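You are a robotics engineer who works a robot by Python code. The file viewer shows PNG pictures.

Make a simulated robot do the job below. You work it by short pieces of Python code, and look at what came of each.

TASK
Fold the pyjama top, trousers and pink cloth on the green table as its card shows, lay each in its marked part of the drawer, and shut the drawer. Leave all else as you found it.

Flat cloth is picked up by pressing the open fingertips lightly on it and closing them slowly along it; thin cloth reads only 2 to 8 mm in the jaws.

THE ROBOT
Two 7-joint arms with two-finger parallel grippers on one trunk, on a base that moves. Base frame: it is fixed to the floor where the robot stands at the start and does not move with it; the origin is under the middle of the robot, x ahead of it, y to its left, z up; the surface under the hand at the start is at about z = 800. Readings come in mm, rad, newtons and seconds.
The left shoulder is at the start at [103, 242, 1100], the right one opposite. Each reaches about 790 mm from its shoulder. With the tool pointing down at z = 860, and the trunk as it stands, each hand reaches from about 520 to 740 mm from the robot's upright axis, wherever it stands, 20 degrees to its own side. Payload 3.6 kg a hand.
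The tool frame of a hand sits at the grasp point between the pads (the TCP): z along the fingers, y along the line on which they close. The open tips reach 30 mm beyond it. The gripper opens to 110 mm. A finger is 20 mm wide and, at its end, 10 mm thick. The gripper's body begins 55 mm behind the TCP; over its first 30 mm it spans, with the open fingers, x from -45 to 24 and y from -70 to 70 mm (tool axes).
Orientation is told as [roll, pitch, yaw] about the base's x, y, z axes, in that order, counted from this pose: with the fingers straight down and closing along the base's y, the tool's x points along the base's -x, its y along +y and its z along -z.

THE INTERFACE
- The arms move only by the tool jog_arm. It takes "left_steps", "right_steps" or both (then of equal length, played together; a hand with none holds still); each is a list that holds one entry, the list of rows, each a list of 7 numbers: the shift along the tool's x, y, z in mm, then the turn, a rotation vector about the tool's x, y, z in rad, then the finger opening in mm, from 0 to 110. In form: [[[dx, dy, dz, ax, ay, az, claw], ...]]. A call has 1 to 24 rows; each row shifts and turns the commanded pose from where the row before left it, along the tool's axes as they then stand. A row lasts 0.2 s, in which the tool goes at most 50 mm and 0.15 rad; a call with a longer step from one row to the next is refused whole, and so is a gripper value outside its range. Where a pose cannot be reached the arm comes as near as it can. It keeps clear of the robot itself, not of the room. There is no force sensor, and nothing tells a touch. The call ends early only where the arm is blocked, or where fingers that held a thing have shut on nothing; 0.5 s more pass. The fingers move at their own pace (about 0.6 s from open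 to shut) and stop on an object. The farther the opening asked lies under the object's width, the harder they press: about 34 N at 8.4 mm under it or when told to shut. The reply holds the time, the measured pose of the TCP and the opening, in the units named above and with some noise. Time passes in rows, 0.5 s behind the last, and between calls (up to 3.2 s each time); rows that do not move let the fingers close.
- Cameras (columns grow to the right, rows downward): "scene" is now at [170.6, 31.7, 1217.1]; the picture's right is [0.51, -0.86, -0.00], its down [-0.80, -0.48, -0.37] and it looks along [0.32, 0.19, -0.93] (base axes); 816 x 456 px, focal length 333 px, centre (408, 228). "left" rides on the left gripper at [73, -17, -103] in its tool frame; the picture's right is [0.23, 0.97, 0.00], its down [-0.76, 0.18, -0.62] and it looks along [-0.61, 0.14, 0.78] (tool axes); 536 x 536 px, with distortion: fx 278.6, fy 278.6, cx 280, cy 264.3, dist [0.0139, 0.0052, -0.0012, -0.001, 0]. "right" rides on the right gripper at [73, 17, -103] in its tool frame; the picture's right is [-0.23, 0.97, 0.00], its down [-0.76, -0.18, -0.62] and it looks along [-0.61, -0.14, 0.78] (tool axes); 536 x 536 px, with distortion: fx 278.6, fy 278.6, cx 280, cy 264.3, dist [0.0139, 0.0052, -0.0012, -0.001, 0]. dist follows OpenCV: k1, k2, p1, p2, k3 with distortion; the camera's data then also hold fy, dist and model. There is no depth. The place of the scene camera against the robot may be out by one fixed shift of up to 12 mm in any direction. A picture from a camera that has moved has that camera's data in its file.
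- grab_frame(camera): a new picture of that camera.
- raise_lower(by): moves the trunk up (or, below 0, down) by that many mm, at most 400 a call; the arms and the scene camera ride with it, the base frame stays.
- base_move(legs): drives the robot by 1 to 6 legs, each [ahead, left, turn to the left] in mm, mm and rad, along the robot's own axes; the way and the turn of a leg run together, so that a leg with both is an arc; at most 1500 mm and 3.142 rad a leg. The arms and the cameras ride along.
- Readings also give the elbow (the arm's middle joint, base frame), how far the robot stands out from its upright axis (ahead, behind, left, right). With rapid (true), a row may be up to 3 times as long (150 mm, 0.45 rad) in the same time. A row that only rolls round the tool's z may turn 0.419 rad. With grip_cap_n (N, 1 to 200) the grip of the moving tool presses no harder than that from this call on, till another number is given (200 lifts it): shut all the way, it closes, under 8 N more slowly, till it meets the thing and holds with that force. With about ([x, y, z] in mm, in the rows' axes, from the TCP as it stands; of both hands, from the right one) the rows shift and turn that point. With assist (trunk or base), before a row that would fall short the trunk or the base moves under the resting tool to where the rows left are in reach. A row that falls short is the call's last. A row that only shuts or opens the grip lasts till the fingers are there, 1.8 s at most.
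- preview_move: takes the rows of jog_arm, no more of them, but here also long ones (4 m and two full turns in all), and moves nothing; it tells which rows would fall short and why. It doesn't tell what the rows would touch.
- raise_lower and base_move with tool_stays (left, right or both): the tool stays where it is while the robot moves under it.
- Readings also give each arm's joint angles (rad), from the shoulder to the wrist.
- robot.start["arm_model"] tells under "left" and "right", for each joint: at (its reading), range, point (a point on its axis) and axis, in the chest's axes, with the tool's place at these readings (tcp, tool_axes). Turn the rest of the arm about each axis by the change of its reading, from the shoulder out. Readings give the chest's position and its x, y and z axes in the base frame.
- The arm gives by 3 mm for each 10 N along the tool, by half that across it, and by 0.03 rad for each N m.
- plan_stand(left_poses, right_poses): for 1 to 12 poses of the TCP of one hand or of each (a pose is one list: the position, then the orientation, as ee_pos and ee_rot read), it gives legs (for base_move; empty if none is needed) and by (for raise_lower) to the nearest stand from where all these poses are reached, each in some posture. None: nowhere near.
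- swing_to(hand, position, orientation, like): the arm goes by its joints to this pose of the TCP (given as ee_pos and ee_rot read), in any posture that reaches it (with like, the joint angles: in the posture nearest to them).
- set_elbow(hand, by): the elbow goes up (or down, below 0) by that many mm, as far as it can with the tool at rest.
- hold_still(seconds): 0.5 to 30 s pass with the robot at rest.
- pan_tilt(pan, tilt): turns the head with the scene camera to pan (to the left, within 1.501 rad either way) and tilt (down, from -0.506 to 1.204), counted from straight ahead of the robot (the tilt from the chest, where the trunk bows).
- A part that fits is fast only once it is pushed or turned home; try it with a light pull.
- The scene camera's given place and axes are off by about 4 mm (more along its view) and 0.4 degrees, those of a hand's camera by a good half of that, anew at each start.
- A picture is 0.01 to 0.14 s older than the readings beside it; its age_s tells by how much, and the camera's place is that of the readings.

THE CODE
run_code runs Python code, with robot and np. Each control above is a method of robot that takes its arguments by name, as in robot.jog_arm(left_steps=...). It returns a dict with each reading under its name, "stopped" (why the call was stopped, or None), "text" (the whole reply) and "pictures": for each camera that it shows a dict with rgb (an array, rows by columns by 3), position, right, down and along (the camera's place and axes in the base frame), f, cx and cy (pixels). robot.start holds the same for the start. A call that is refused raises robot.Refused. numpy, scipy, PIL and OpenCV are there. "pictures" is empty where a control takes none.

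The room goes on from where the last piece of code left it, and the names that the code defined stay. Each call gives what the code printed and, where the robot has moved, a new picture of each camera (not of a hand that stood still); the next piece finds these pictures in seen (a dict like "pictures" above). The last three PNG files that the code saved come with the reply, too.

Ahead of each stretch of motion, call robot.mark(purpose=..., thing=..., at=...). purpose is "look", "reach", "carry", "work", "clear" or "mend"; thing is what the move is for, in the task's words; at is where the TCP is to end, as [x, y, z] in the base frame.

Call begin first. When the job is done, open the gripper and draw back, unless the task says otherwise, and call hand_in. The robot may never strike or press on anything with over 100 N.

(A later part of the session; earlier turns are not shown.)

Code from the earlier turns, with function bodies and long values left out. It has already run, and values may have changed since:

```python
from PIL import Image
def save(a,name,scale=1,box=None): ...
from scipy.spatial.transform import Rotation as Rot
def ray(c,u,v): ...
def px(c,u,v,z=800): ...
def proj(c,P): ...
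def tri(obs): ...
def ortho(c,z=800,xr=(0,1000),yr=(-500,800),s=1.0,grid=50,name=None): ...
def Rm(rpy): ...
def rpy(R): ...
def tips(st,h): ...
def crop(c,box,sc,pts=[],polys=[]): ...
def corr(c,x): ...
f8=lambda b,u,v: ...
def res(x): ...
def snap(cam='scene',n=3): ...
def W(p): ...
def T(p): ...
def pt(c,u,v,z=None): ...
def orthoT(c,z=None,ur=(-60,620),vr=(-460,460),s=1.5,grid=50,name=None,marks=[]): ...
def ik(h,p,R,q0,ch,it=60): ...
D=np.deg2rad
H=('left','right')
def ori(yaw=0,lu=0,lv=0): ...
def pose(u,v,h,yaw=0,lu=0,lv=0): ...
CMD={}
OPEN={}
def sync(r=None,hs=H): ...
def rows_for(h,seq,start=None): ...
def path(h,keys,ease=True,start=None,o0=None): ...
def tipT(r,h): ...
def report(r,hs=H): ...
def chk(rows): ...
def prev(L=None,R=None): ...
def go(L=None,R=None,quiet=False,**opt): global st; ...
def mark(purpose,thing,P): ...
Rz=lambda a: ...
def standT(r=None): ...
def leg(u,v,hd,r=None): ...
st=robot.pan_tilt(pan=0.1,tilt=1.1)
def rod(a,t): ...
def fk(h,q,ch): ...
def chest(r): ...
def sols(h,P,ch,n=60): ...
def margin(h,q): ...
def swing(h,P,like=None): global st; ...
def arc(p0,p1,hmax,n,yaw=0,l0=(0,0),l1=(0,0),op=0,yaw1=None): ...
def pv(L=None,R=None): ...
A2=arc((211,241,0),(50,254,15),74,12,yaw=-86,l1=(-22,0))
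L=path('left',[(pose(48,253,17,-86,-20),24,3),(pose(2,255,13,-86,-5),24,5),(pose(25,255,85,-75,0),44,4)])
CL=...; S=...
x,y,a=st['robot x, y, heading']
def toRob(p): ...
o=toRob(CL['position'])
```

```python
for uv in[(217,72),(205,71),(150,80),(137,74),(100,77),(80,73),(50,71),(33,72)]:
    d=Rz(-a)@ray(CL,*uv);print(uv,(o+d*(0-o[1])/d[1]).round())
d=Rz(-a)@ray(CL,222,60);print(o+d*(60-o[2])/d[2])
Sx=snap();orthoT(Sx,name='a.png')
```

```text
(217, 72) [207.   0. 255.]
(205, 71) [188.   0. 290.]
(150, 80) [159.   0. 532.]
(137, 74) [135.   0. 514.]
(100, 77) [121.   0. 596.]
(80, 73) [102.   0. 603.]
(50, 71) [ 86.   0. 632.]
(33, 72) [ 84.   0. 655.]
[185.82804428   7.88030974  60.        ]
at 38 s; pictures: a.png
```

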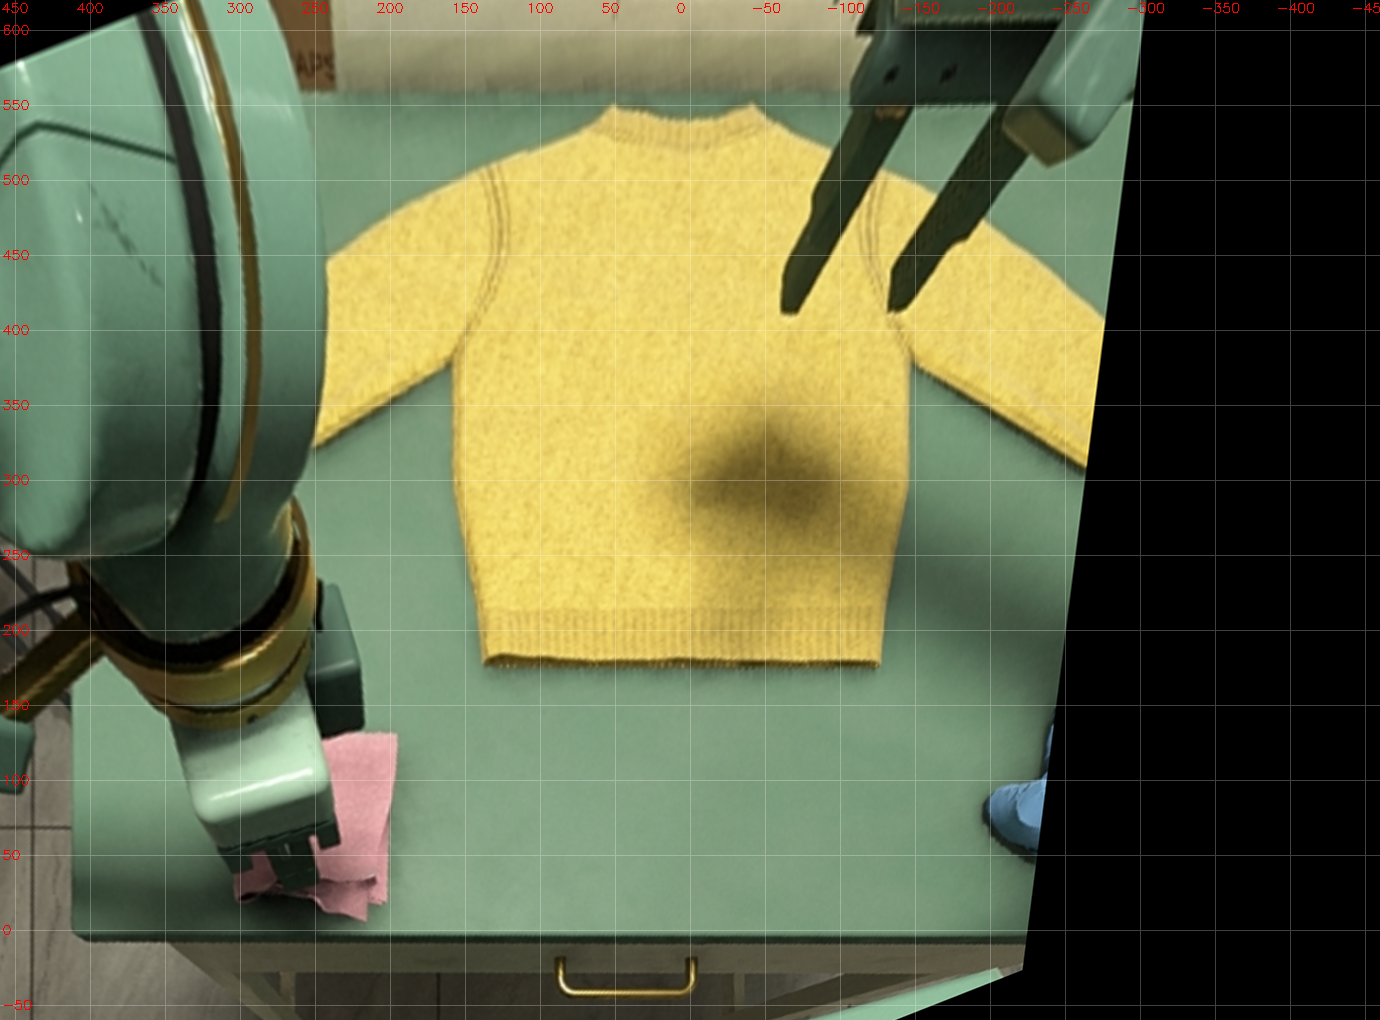

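```python
def bmove(legs,**kw):
    global st
    st=robot.base_move(legs=legs,**kw);sync();print('t',st['time'],'stand',standT().round(1),'stopped',st['stopped'])
    ex=[l for l in st['text'].split('\n') if not l.startswith(('left_','right_','time','trunk t','robot x','chest','head'))];print(ex)
    for h in H: print(h,tipT(st,h).round(1))
    return st
def look(pan,tilt):
    global st
    st=robot.pan_tilt(pan=pan,tilt=tilt);return st
mark("reach","pyjama top, left sleeve",pose(290,349,40))
bmove([leg(-238,10,20)])
look(-0.2,1.0)
S=snap();orthoT(S,name='a.png')
```

```text
t 39.6 stand [-235.6    8.7   19.9] stopped None
['stands out: [560.0, 300.0, 360.0, 570.0]']
left [ 88.8 144.   84.2]
right [ 374.8 -119.8  108.7]
at 41 s; pictures: scene, right, left, a.png
```

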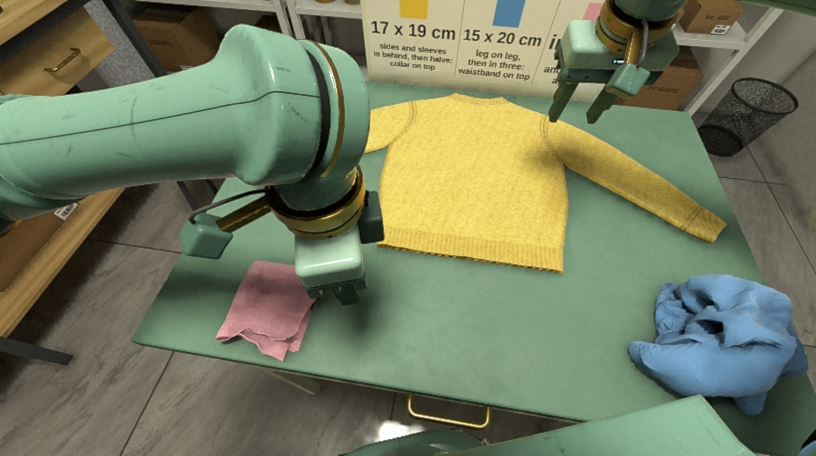

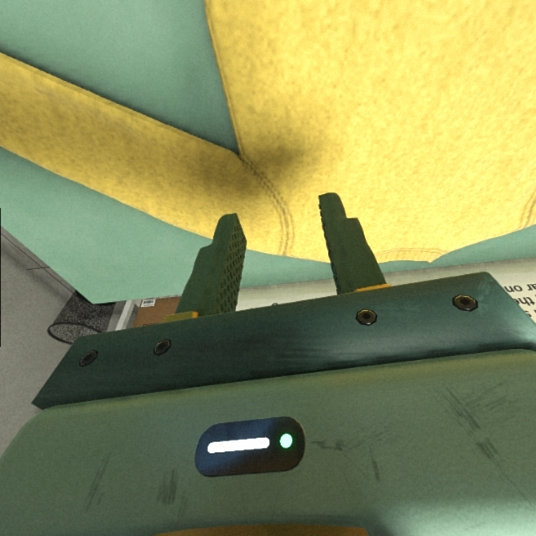

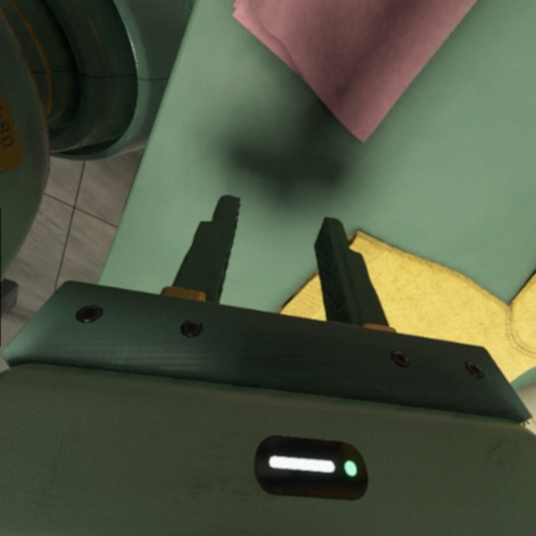

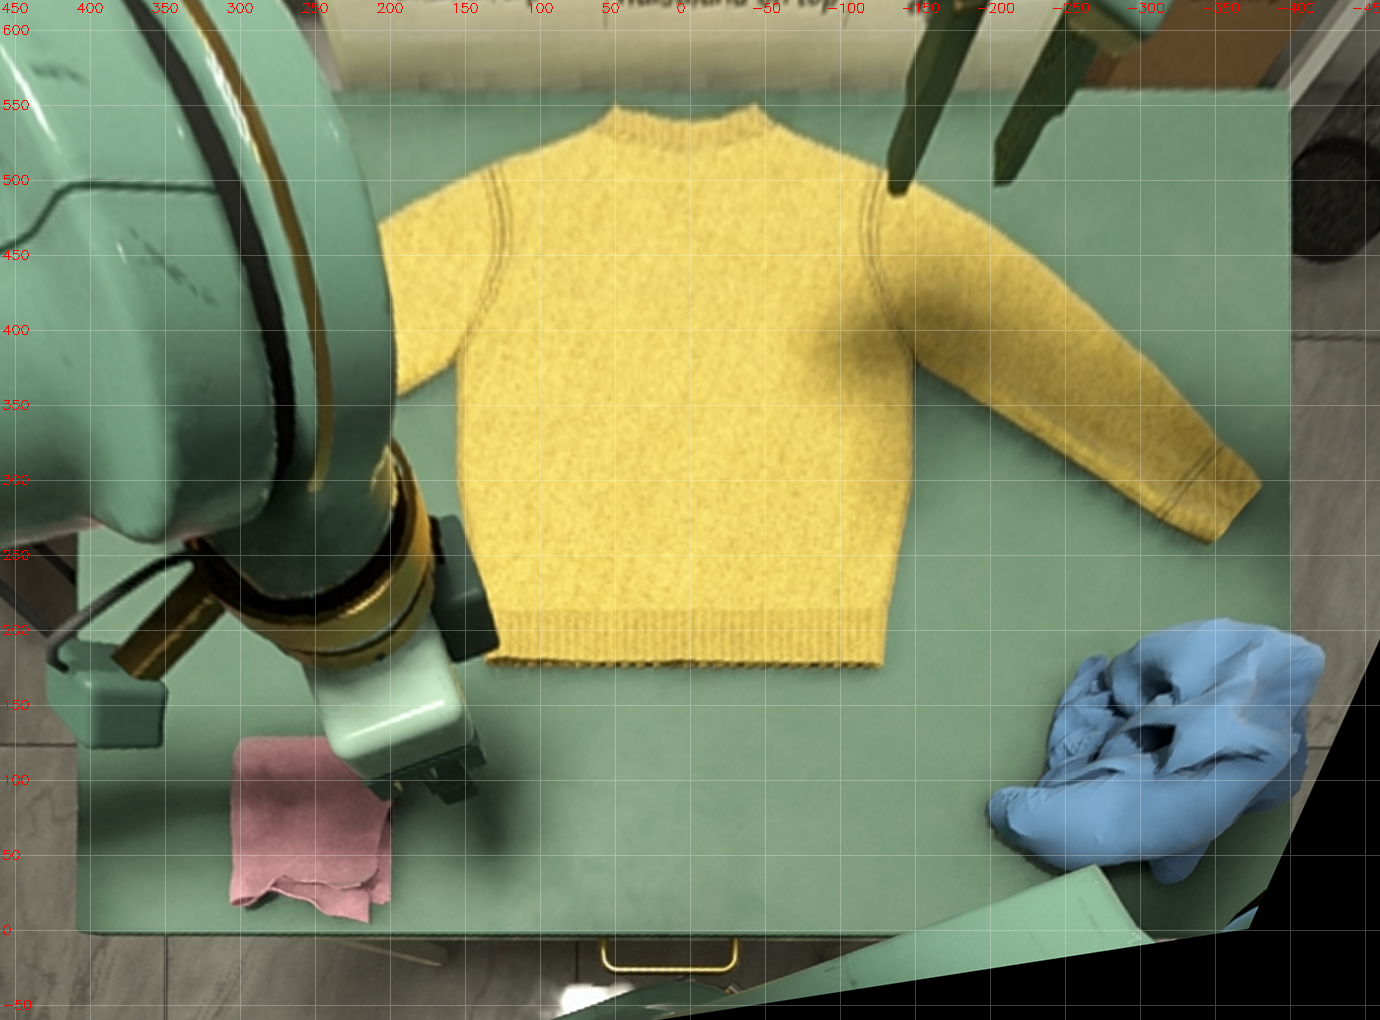

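```python
def lean(deg,dirdeg): return (deg*np.cos(D(dirdeg)),deg*np.sin(D(dirdeg)))
lc=lean(25,219)
R_=path('right',[(pose(335,60,110,-60,-14,-6),44,8),(pose(290,349,35,-141,*lc),44,11)])
L=path('left',[(pose(20,400,100,0),40,11)])
R2=R_+path('right',[(pose(290,349,3,-141,*lc),44,2)],start=R_[-1][0])+arc((303,333,3),(303,-150,25),190,20,yaw=-141,l0=lc,l1=(-10,-10))
print(chk(rows_for('right',R2)),pv(L,R2))
if pv(L,R_):
    mark("reach","pyjama top, left cuff",R_[-1][0]);go(L=L,R=R_)
    CR=snap('right');orthoT(CR,z=809,ur=(200,420),vr=(220,440),s=3.5,name='a.png',marks=[(290,349)])
```

```text
(np.float64(43.0), np.float64(0.142), 41) True
left tip [ 19.9 400.4 100.1] open 41.1 err [-0.1  0.5  0.1] [-0.002  0.    -0.001] q [ 1.65  1.25 -1.29  2.4   2.34 -2.09  1.51] elb [-201.  586. 1087.]
right tip [289.7 349.   35.2] open 43.3 err [-0.3 -0.   0.2] [ 0.002 -0.    -0.003] q [ 1.66 -0.19 -1.57  1.05 -2.5   1.5   0.55] elb [ 193.    2. 1057.]
["left joints allow a turn about the tool's z of: [5.061, -1.571]", "right joints allow a turn about the tool's z of: [2.618, -3.665]"]
at 45 s; pictures: scene, right, left, a.png
```

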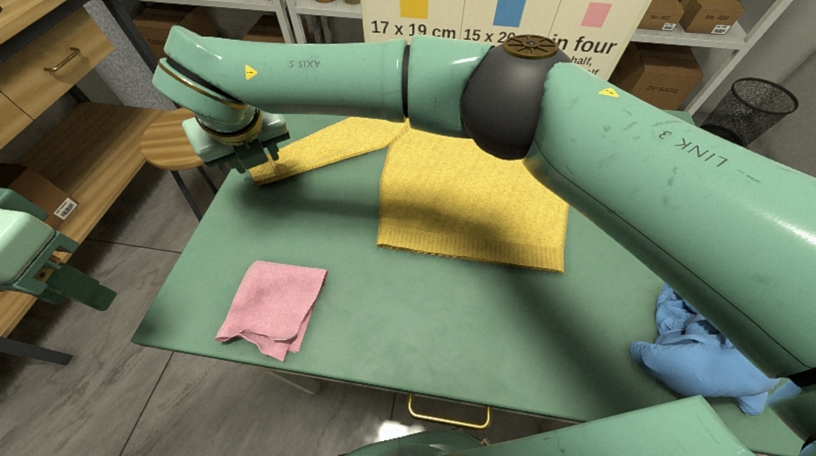

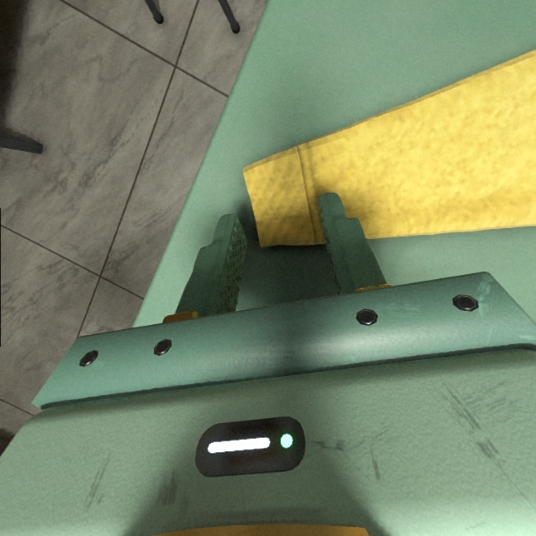

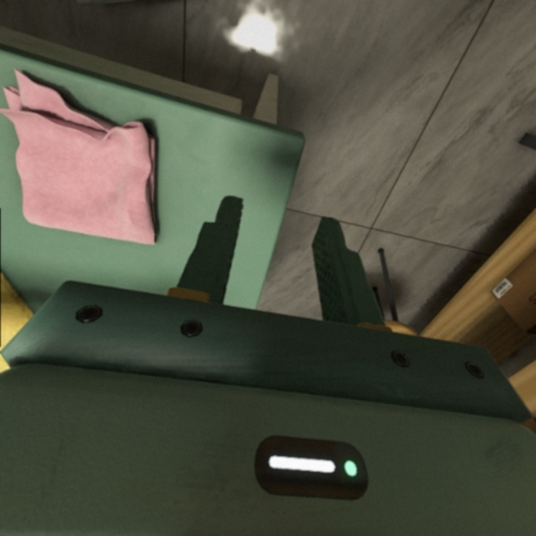

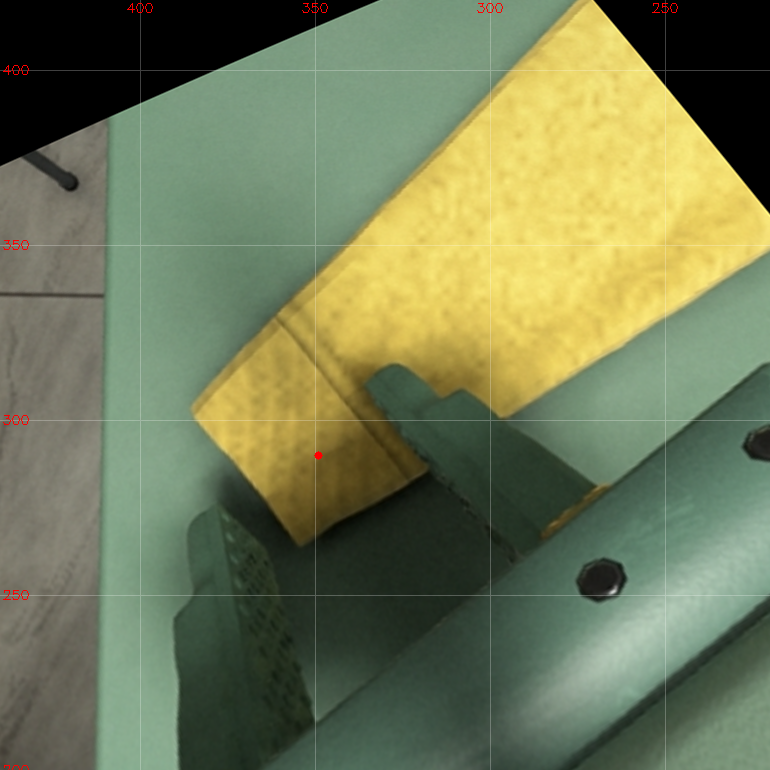

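```python
def pinch(h,c,dirdeg,op,hh,yaw,l=(0,0),n0=3,shift=None,n=7):
    "press at c, close while the centre shifts along dirdeg so that the inner finger stays"
    d=np.array([np.cos(D(dirdeg)),np.sin(D(dirdeg))]);sh=(op/2-6) if shift is None else shift;e=np.array(c)+d*sh
    a=path(h,[(pose(c[0],c[1],hh,yaw,*l),op,n0)])
    return a+path(h,[(pose(e[0],e[1],hh,yaw,*l),0,n),(None,0,1)],ease=False,start=a[-1][0],o0=op),e
R_,e=pinch('right',(297,359),-51,46,3.5,-141,lc);print(e)
AS=arc((e[0],e[1],3.5),(e[0]-4,-140,35),190,22,yaw=-141,l0=lc,l1=(-10,-10))
mark("work","pinch the top's left cuff",R_[-1][0])
go(R=R_);go(R=AS[:4])
```

```text
[307.69844665 345.78851866]
right tip [306.8 346.3   4.5] open 3.3 err [-0.9  0.5  1. ] [-0.002 -0.001  0.   ] q [ 1.61 -0.2  -1.58  0.96 -2.49  1.42  0.51] elb [ 188.    4. 1040.]
["right joints allow a turn about the tool's z of: [2.618, -3.665]"]
right tip [306.6 313.7  76.8] open 3.3 err [-0.8  0.3  1.2] [-0.002  0.    -0.001] q [ 1.76 -0.07 -1.55  1.18 -2.41  1.58  0.48] elb [ 217.  -30. 1085.]
["right joints allow a turn about the tool's z of: [2.793, -3.665]"]
at 49 s; pictures: scene, right
```

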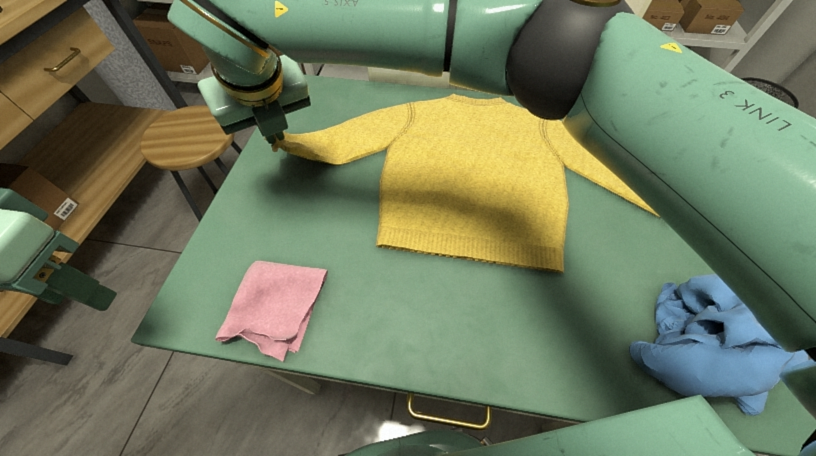

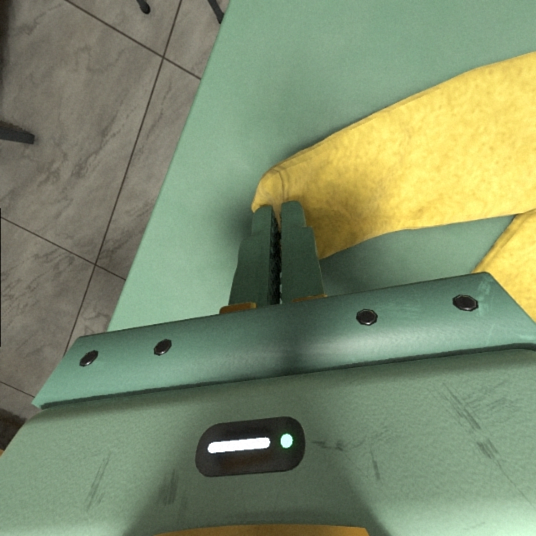

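```python
mark("work","fold the top's left side and sleeve in",AS[17][0])
go(R=AS[4:18])
S=snap();orthoT(S,z=810,ur=(130,600),vr=(-300,300),s=2,name='a.png')
```

```text
right tip [ 304.8 -107.7  103. ] open 3.3 err [ 0.8 -0.1  0.1] [ 0.    -0.001  0.004] q [ 1.81  1.29 -1.5   2.22 -2.17  1.66  0.11] elb [ 150. -417. 1102.]
["right joints allow a turn about the tool's z of: [2.967, -3.142]"]
at 52 s; pictures: scene, right, a.png
```

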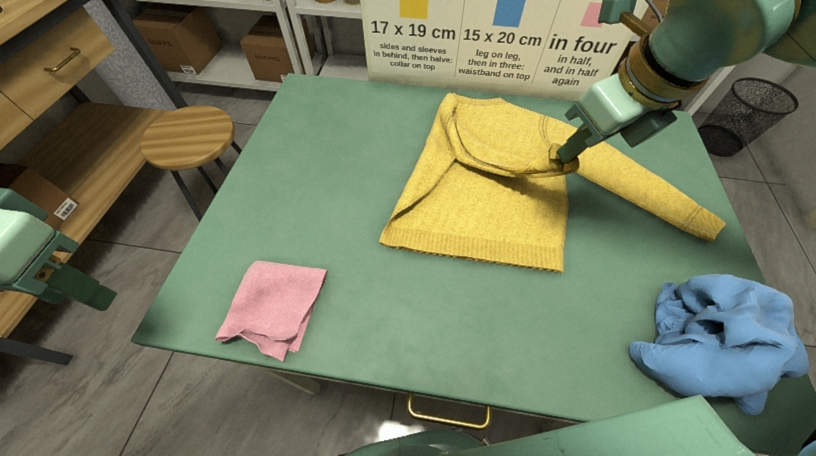

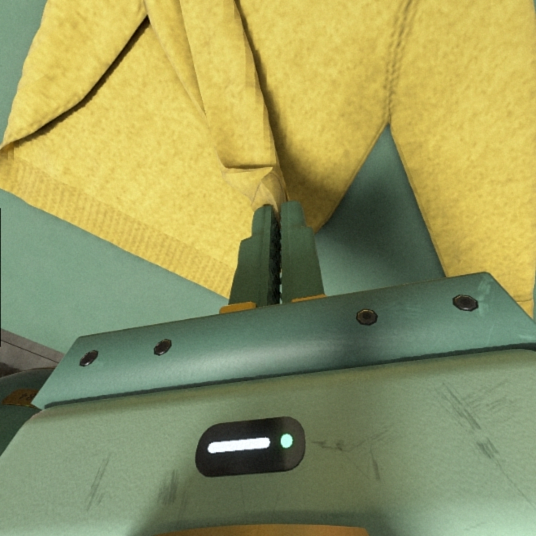

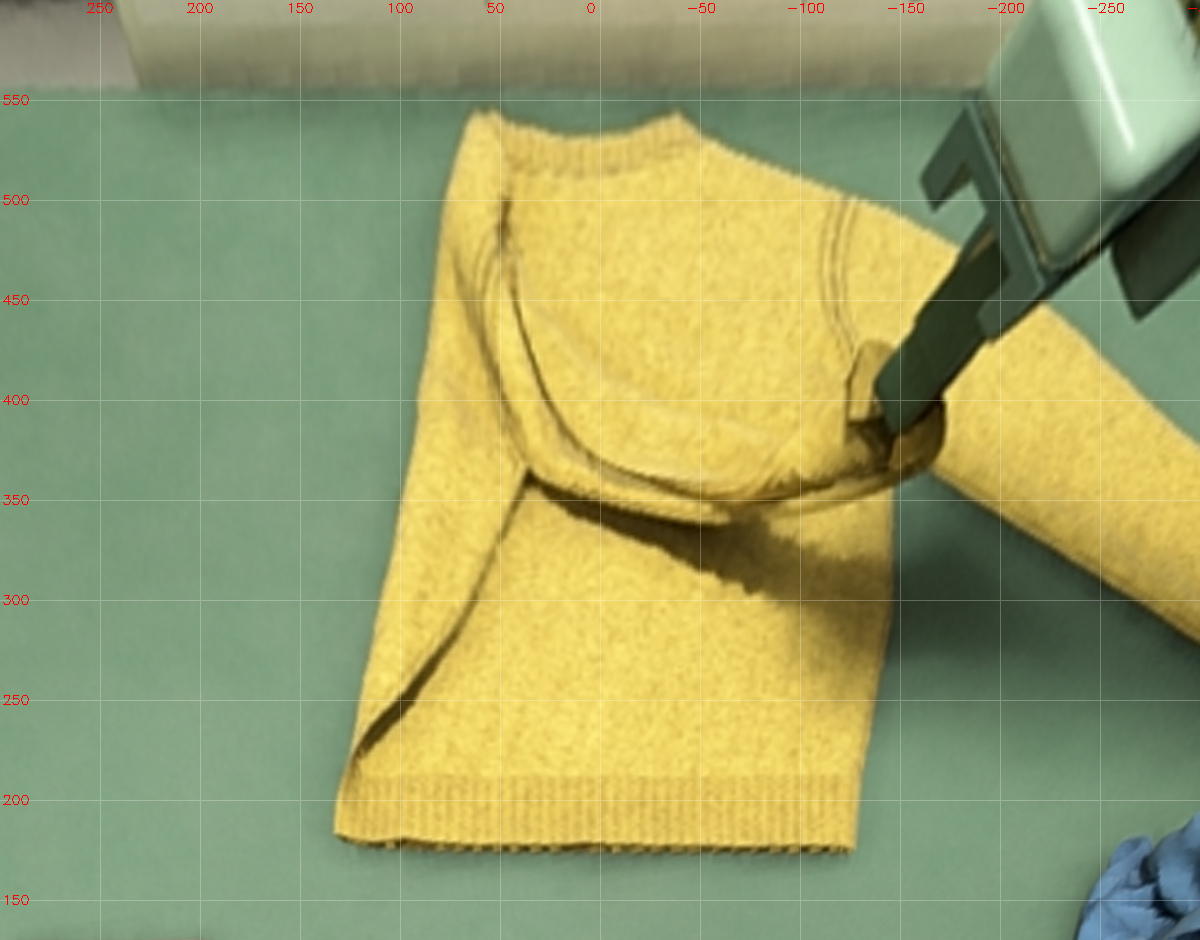

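```python
S=snap(n=6);CR=snap('right')
Image.fromarray(crop(S,(370,80,610,285),5)).save('a.png');Image.fromarray(crop(CR,(0,0,400,300),3)).save('b.png')
```

```text
at 52 s; pictures: a.png, b.png
```

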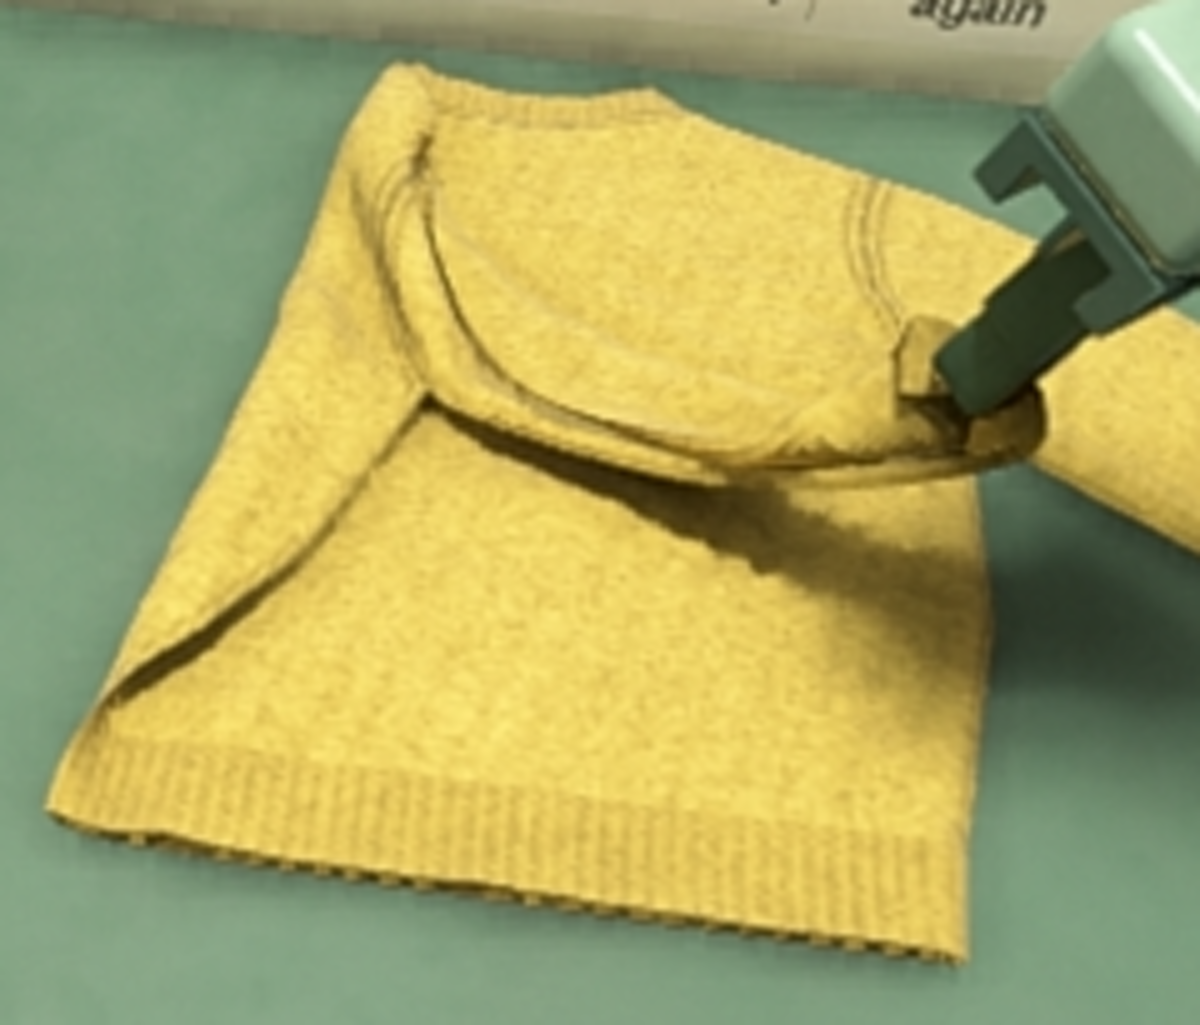

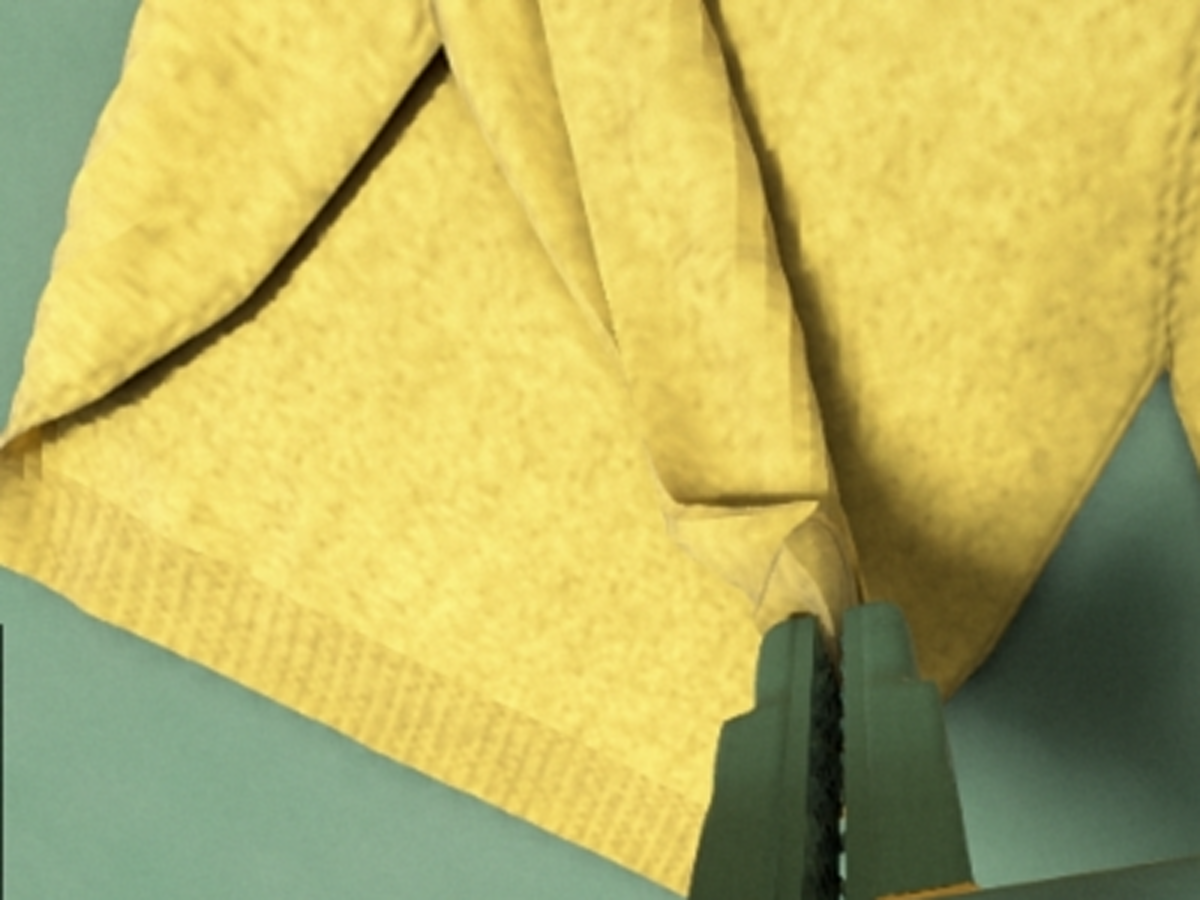

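```python
L=path('left',[(pose(140,200,70,0),36,7),(pose(192,120,28,0),36,4)])
R_=path('right',[(pose(345,-135,92,-141,-5,-12),0,7)])
L2=L+path('left',[(pose(192,120,0,0),36,2)],start=L[-1][0])+arc((192,108,0),(192,58,18),36,6,l1=(0,-15))+[(pose(192,22,16,0,0,-8),24)]
if pv(L2,R_):
    mark("reach","pyjama top, left hem corner",L[-1][0]);go(L=L,R=R_)
    CL=snap('left');S=snap()
    Image.fromarray(np.hstack([orthoT(c,z=810,ur=(130,580),vr=(-120,200),s=2.2) for c in(S,CL)])).save('a.png')
```

```text
left tip [191.2 119.8  28.1] open 35.1 err [-0.8 -0.2  0.1] [0.    0.    0.001] q [ 1.58  0.1  -1.48  1.69  2.04 -2.04  1.91] elb [  65.  380. 1033.]
right tip [ 345.5 -134.5   92. ] open 3.3 err [ 0.5  0.5 -0. ] [ 0.     0.001 -0.   ] q [ 1.79  1.27 -1.52  1.96 -2.03  1.66 -0.15] elb [ 154. -413. 1100.]
["left joints allow a turn about the tool's z of: [5.236, -2.094]", "right joints allow a turn about the tool's z of: [3.142, -2.793]"]
at 55 s; pictures: scene, right, left, a.png
```

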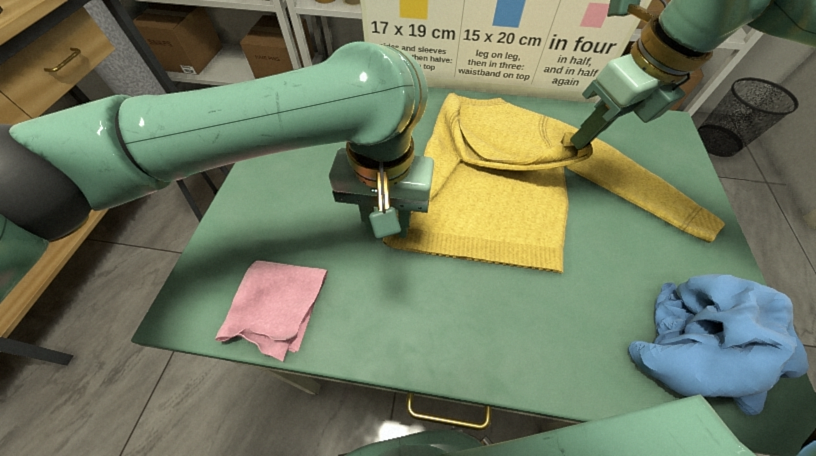

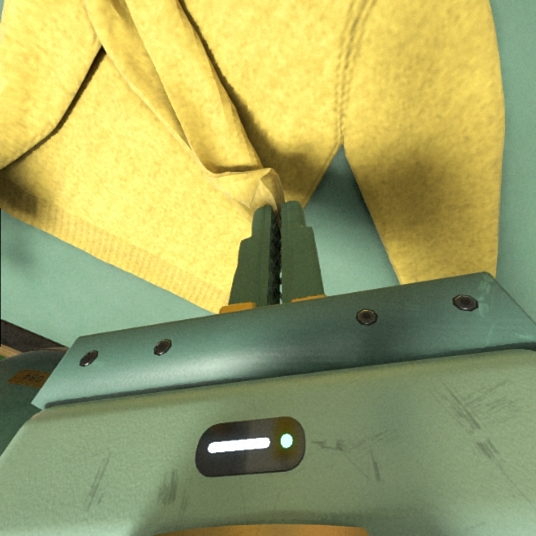

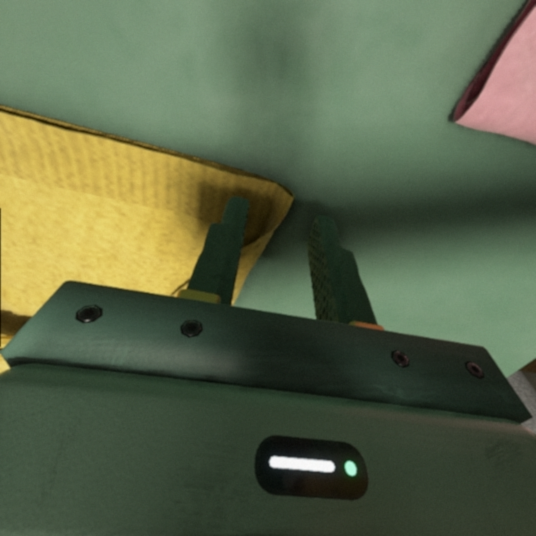

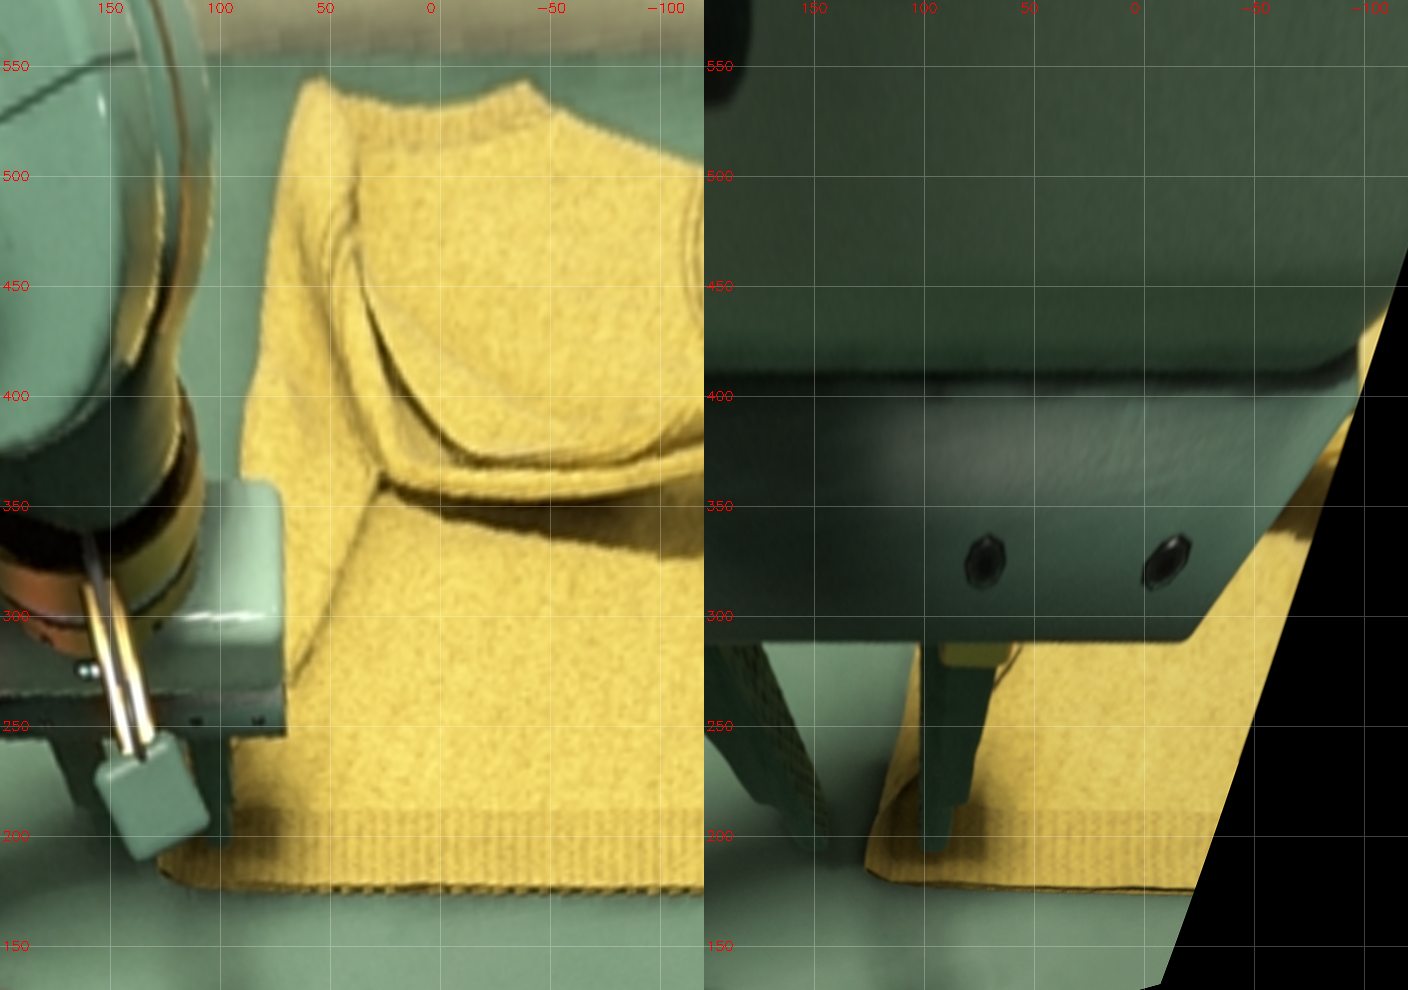

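```python
L,e=pinch('left',(190,120),-90,30,-0.5,0,n=5);print(e)
mark("work","fold the top's left hem corner in",pose(190,60,18))
go(L=L)
A3=arc((e[0],e[1],0),(189,60,18),34,7,l1=(0,-15))
go(L=A3)
CL=snap('left');S=snap()
Image.fromarray(np.hstack([orthoT(c,z=812,ur=(130,580),vr=(-120,200),s=2.2) for c in(S,CL)])).save('a.png')
```

```text
[190. 111.]
left tip [189.9 111.5   2.3] open 2.6 err [-0.2  0.7  2.8] [-0.005 -0.002  0.003] q [ 1.52  0.08 -1.5   1.66  1.96 -2.    1.88] elb [  63.  373. 1015.]
["left joints allow a turn about the tool's z of: [5.236, -1.222]"]
left tip [189.1  60.5  17.8] open 2.2 err [-0.   0.7 -0.2] [-0.006 -0.003  0.001] q [ 1.69 -0.24 -1.67  1.42  2.15 -2.15  2.07] elb [  90.  275. 1063.]
["left joints allow a turn about the tool's z of: [5.411, -1.222]"]
at 59 s; pictures: scene, left, a.png
```

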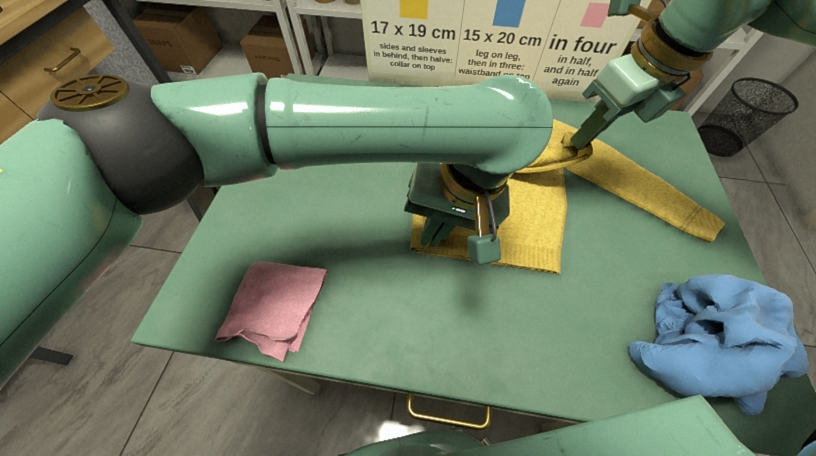

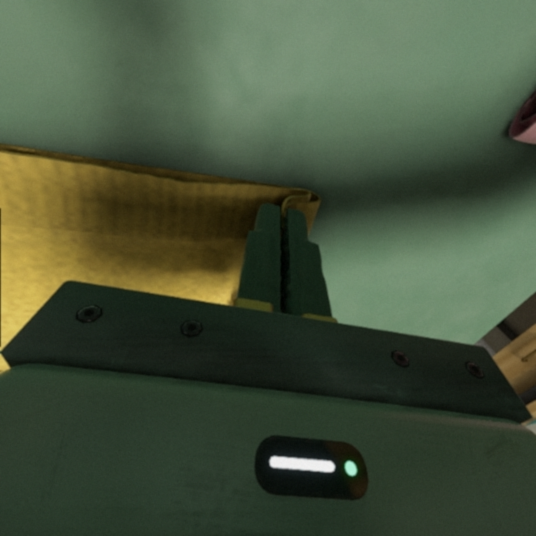

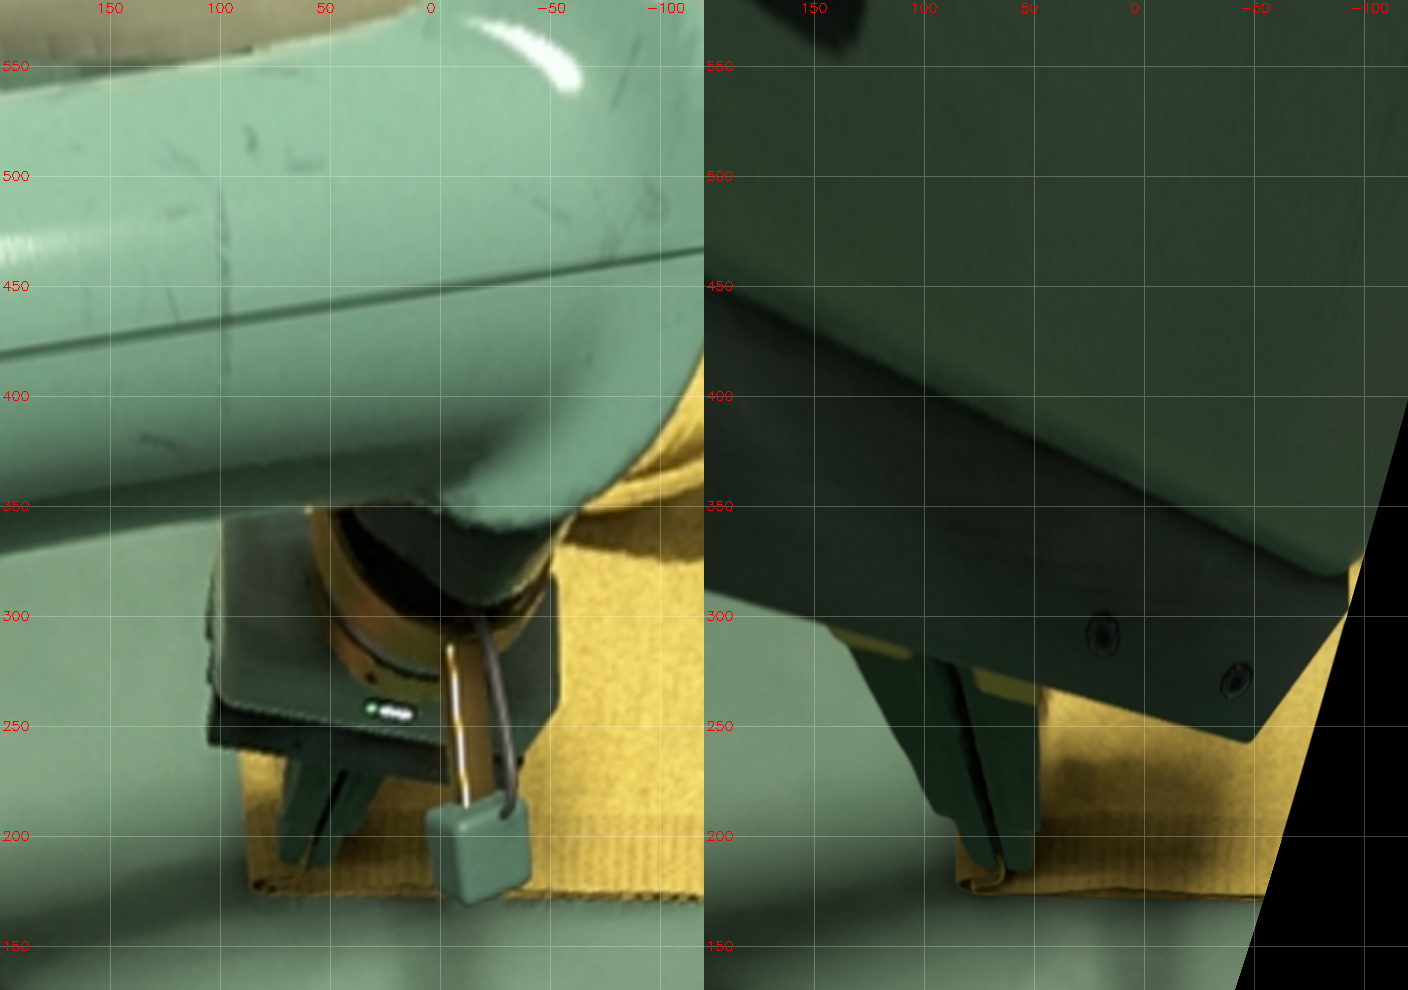

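```python
L=path('left',[(pose(189,57,17,0,0,-13),20,2),(pose(189,30,13,0,0,-6),22,3),(pose(185,40,70,-5),30,3),(pose(110,330,100,-30),46,8)])
if pv(L):
    mark("clear","pyjama top, left hem corner",L[-1][0]);go(L=L)
    S=snap();a1=orthoT(S,z=812,ur=(130,580),vr=(-200,150),s=2.2)
    R_=path('right',[(pose(272,-62,95,-118,-3,-5),0,6),(pose(232,30,45,-92),0,6)])
    mark("work","lay the left sleeve down the back",R_[-1][0]);go(R=R_)
    S=snap();Image.fromarray(np.hstack([a1,orthoT(S,z=812,ur=(130,580),vr=(-200,150),s=2.2)])).save('a.png')
```

```text
Traceback (most recent call last):
  File "code37", line 4, in <module>
    mark("clear","pyjama top, left hem corner",L[-1][0]);go(L=L)
                                                         ~~^^^^^
  File "code11", line 60, in go
    assert c[0]<=49.9*lim and c[1]<=0.1495*lim,(h,c)
           ^^^^^^^^^^^^^^^^^^^^^^^^^^^^^^^^^^^
AssertionError: ('left', (np.float64(59.0), np.float64(0.055), 16))
at 59 s; pictures: scene
```

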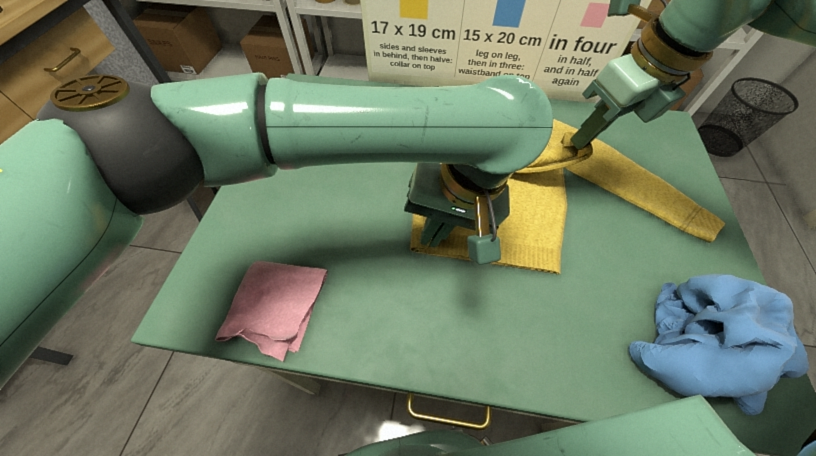

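```python
_go=go
def retime(sq,lim=1):
    n=max(len(x) for x in sq.values());out={h:[] for h in sq};prv={h:(CMD[h],OPEN[h]) for h in sq}
    for i in range(n):
        cur={h:x[min(i,len(x)-1)] for h,x in sq.items()};k=1
        for h in sq:
            (p0,Ra),_=prv[h];(p1,Rb),_=cur[h]
            k=max(k,int(np.ceil(np.linalg.norm(p1-p0)/(49.5*lim))),int(np.ceil(Rot.from_matrix(Ra.T@Rb).magnitude()/(0.149*lim))))
        for h in sq:
            (p0,Ra),o0=prv[h];(p1,Rb),o1=cur[h];rv=Rot.from_matrix(Ra.T@Rb).as_rotvec()
            for j in range(1,k+1): out[h].append(((p0+(p1-p0)*j/k,Ra@Rot.from_rotvec(rv*j/k).as_matrix()),o0+(o1-o0)*j/k))
        prv=cur
    return out
def go(L=None,R=None,**opt):
    sq=retime({h:x for h,x in(('left',L),('right',R)) if x},3 if opt.get('rapid') else 1)
    return _go(L=sq.get('left'),R=sq.get('right'),**opt)
L=path('left',[(pose(189,57,17,0,0,-13),20,2),(pose(189,30,13,0,0,-6),22,3),(pose(185,40,70,-5),30,3),(pose(110,300,100,-30),46,9)])
mark("clear","pyjama top, left hem corner",L[-1][0]);go(L=L)
S=snap();a1=orthoT(S,z=812,ur=(130,580),vr=(-200,150),s=2.2)
R_=path('right',[(pose(272,-62,95,-118,-3,-5),0,6),(pose(232,30,45,-92),0,6)])
mark("work","lay the left sleeve down the back",R_[-1][0]);go(R=R_)
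S=snap();Image.fromarray(np.hstack([a1,orthoT(S,z=812,ur=(130,580),vr=(-200,150),s=2.2)])).save('a.png')
```

```text
left tip [110.5 299.7  99.2] open 45.5 err [ 0.5 -0.3 -0.8] [0.    0.    0.002] q [ 1.6   0.72 -1.24  2.17  2.37 -2.28  1.38] elb [ -50.  532. 1056.]
["left joints allow a turn about the tool's z of: [4.712, -2.443]"]
right tip [231.8  30.5  45. ] open 3.3 err [-0.2  0.4  0. ] [ 0.002 -0.     0.005] q [ 1.81  0.68 -1.68  2.06 -2.17  1.77 -0.36] elb [ 247. -257. 1099.]
["right joints allow a turn about the tool's z of: [3.84, -2.793]"]
at 67 s; pictures: scene, right, left, a.png
```

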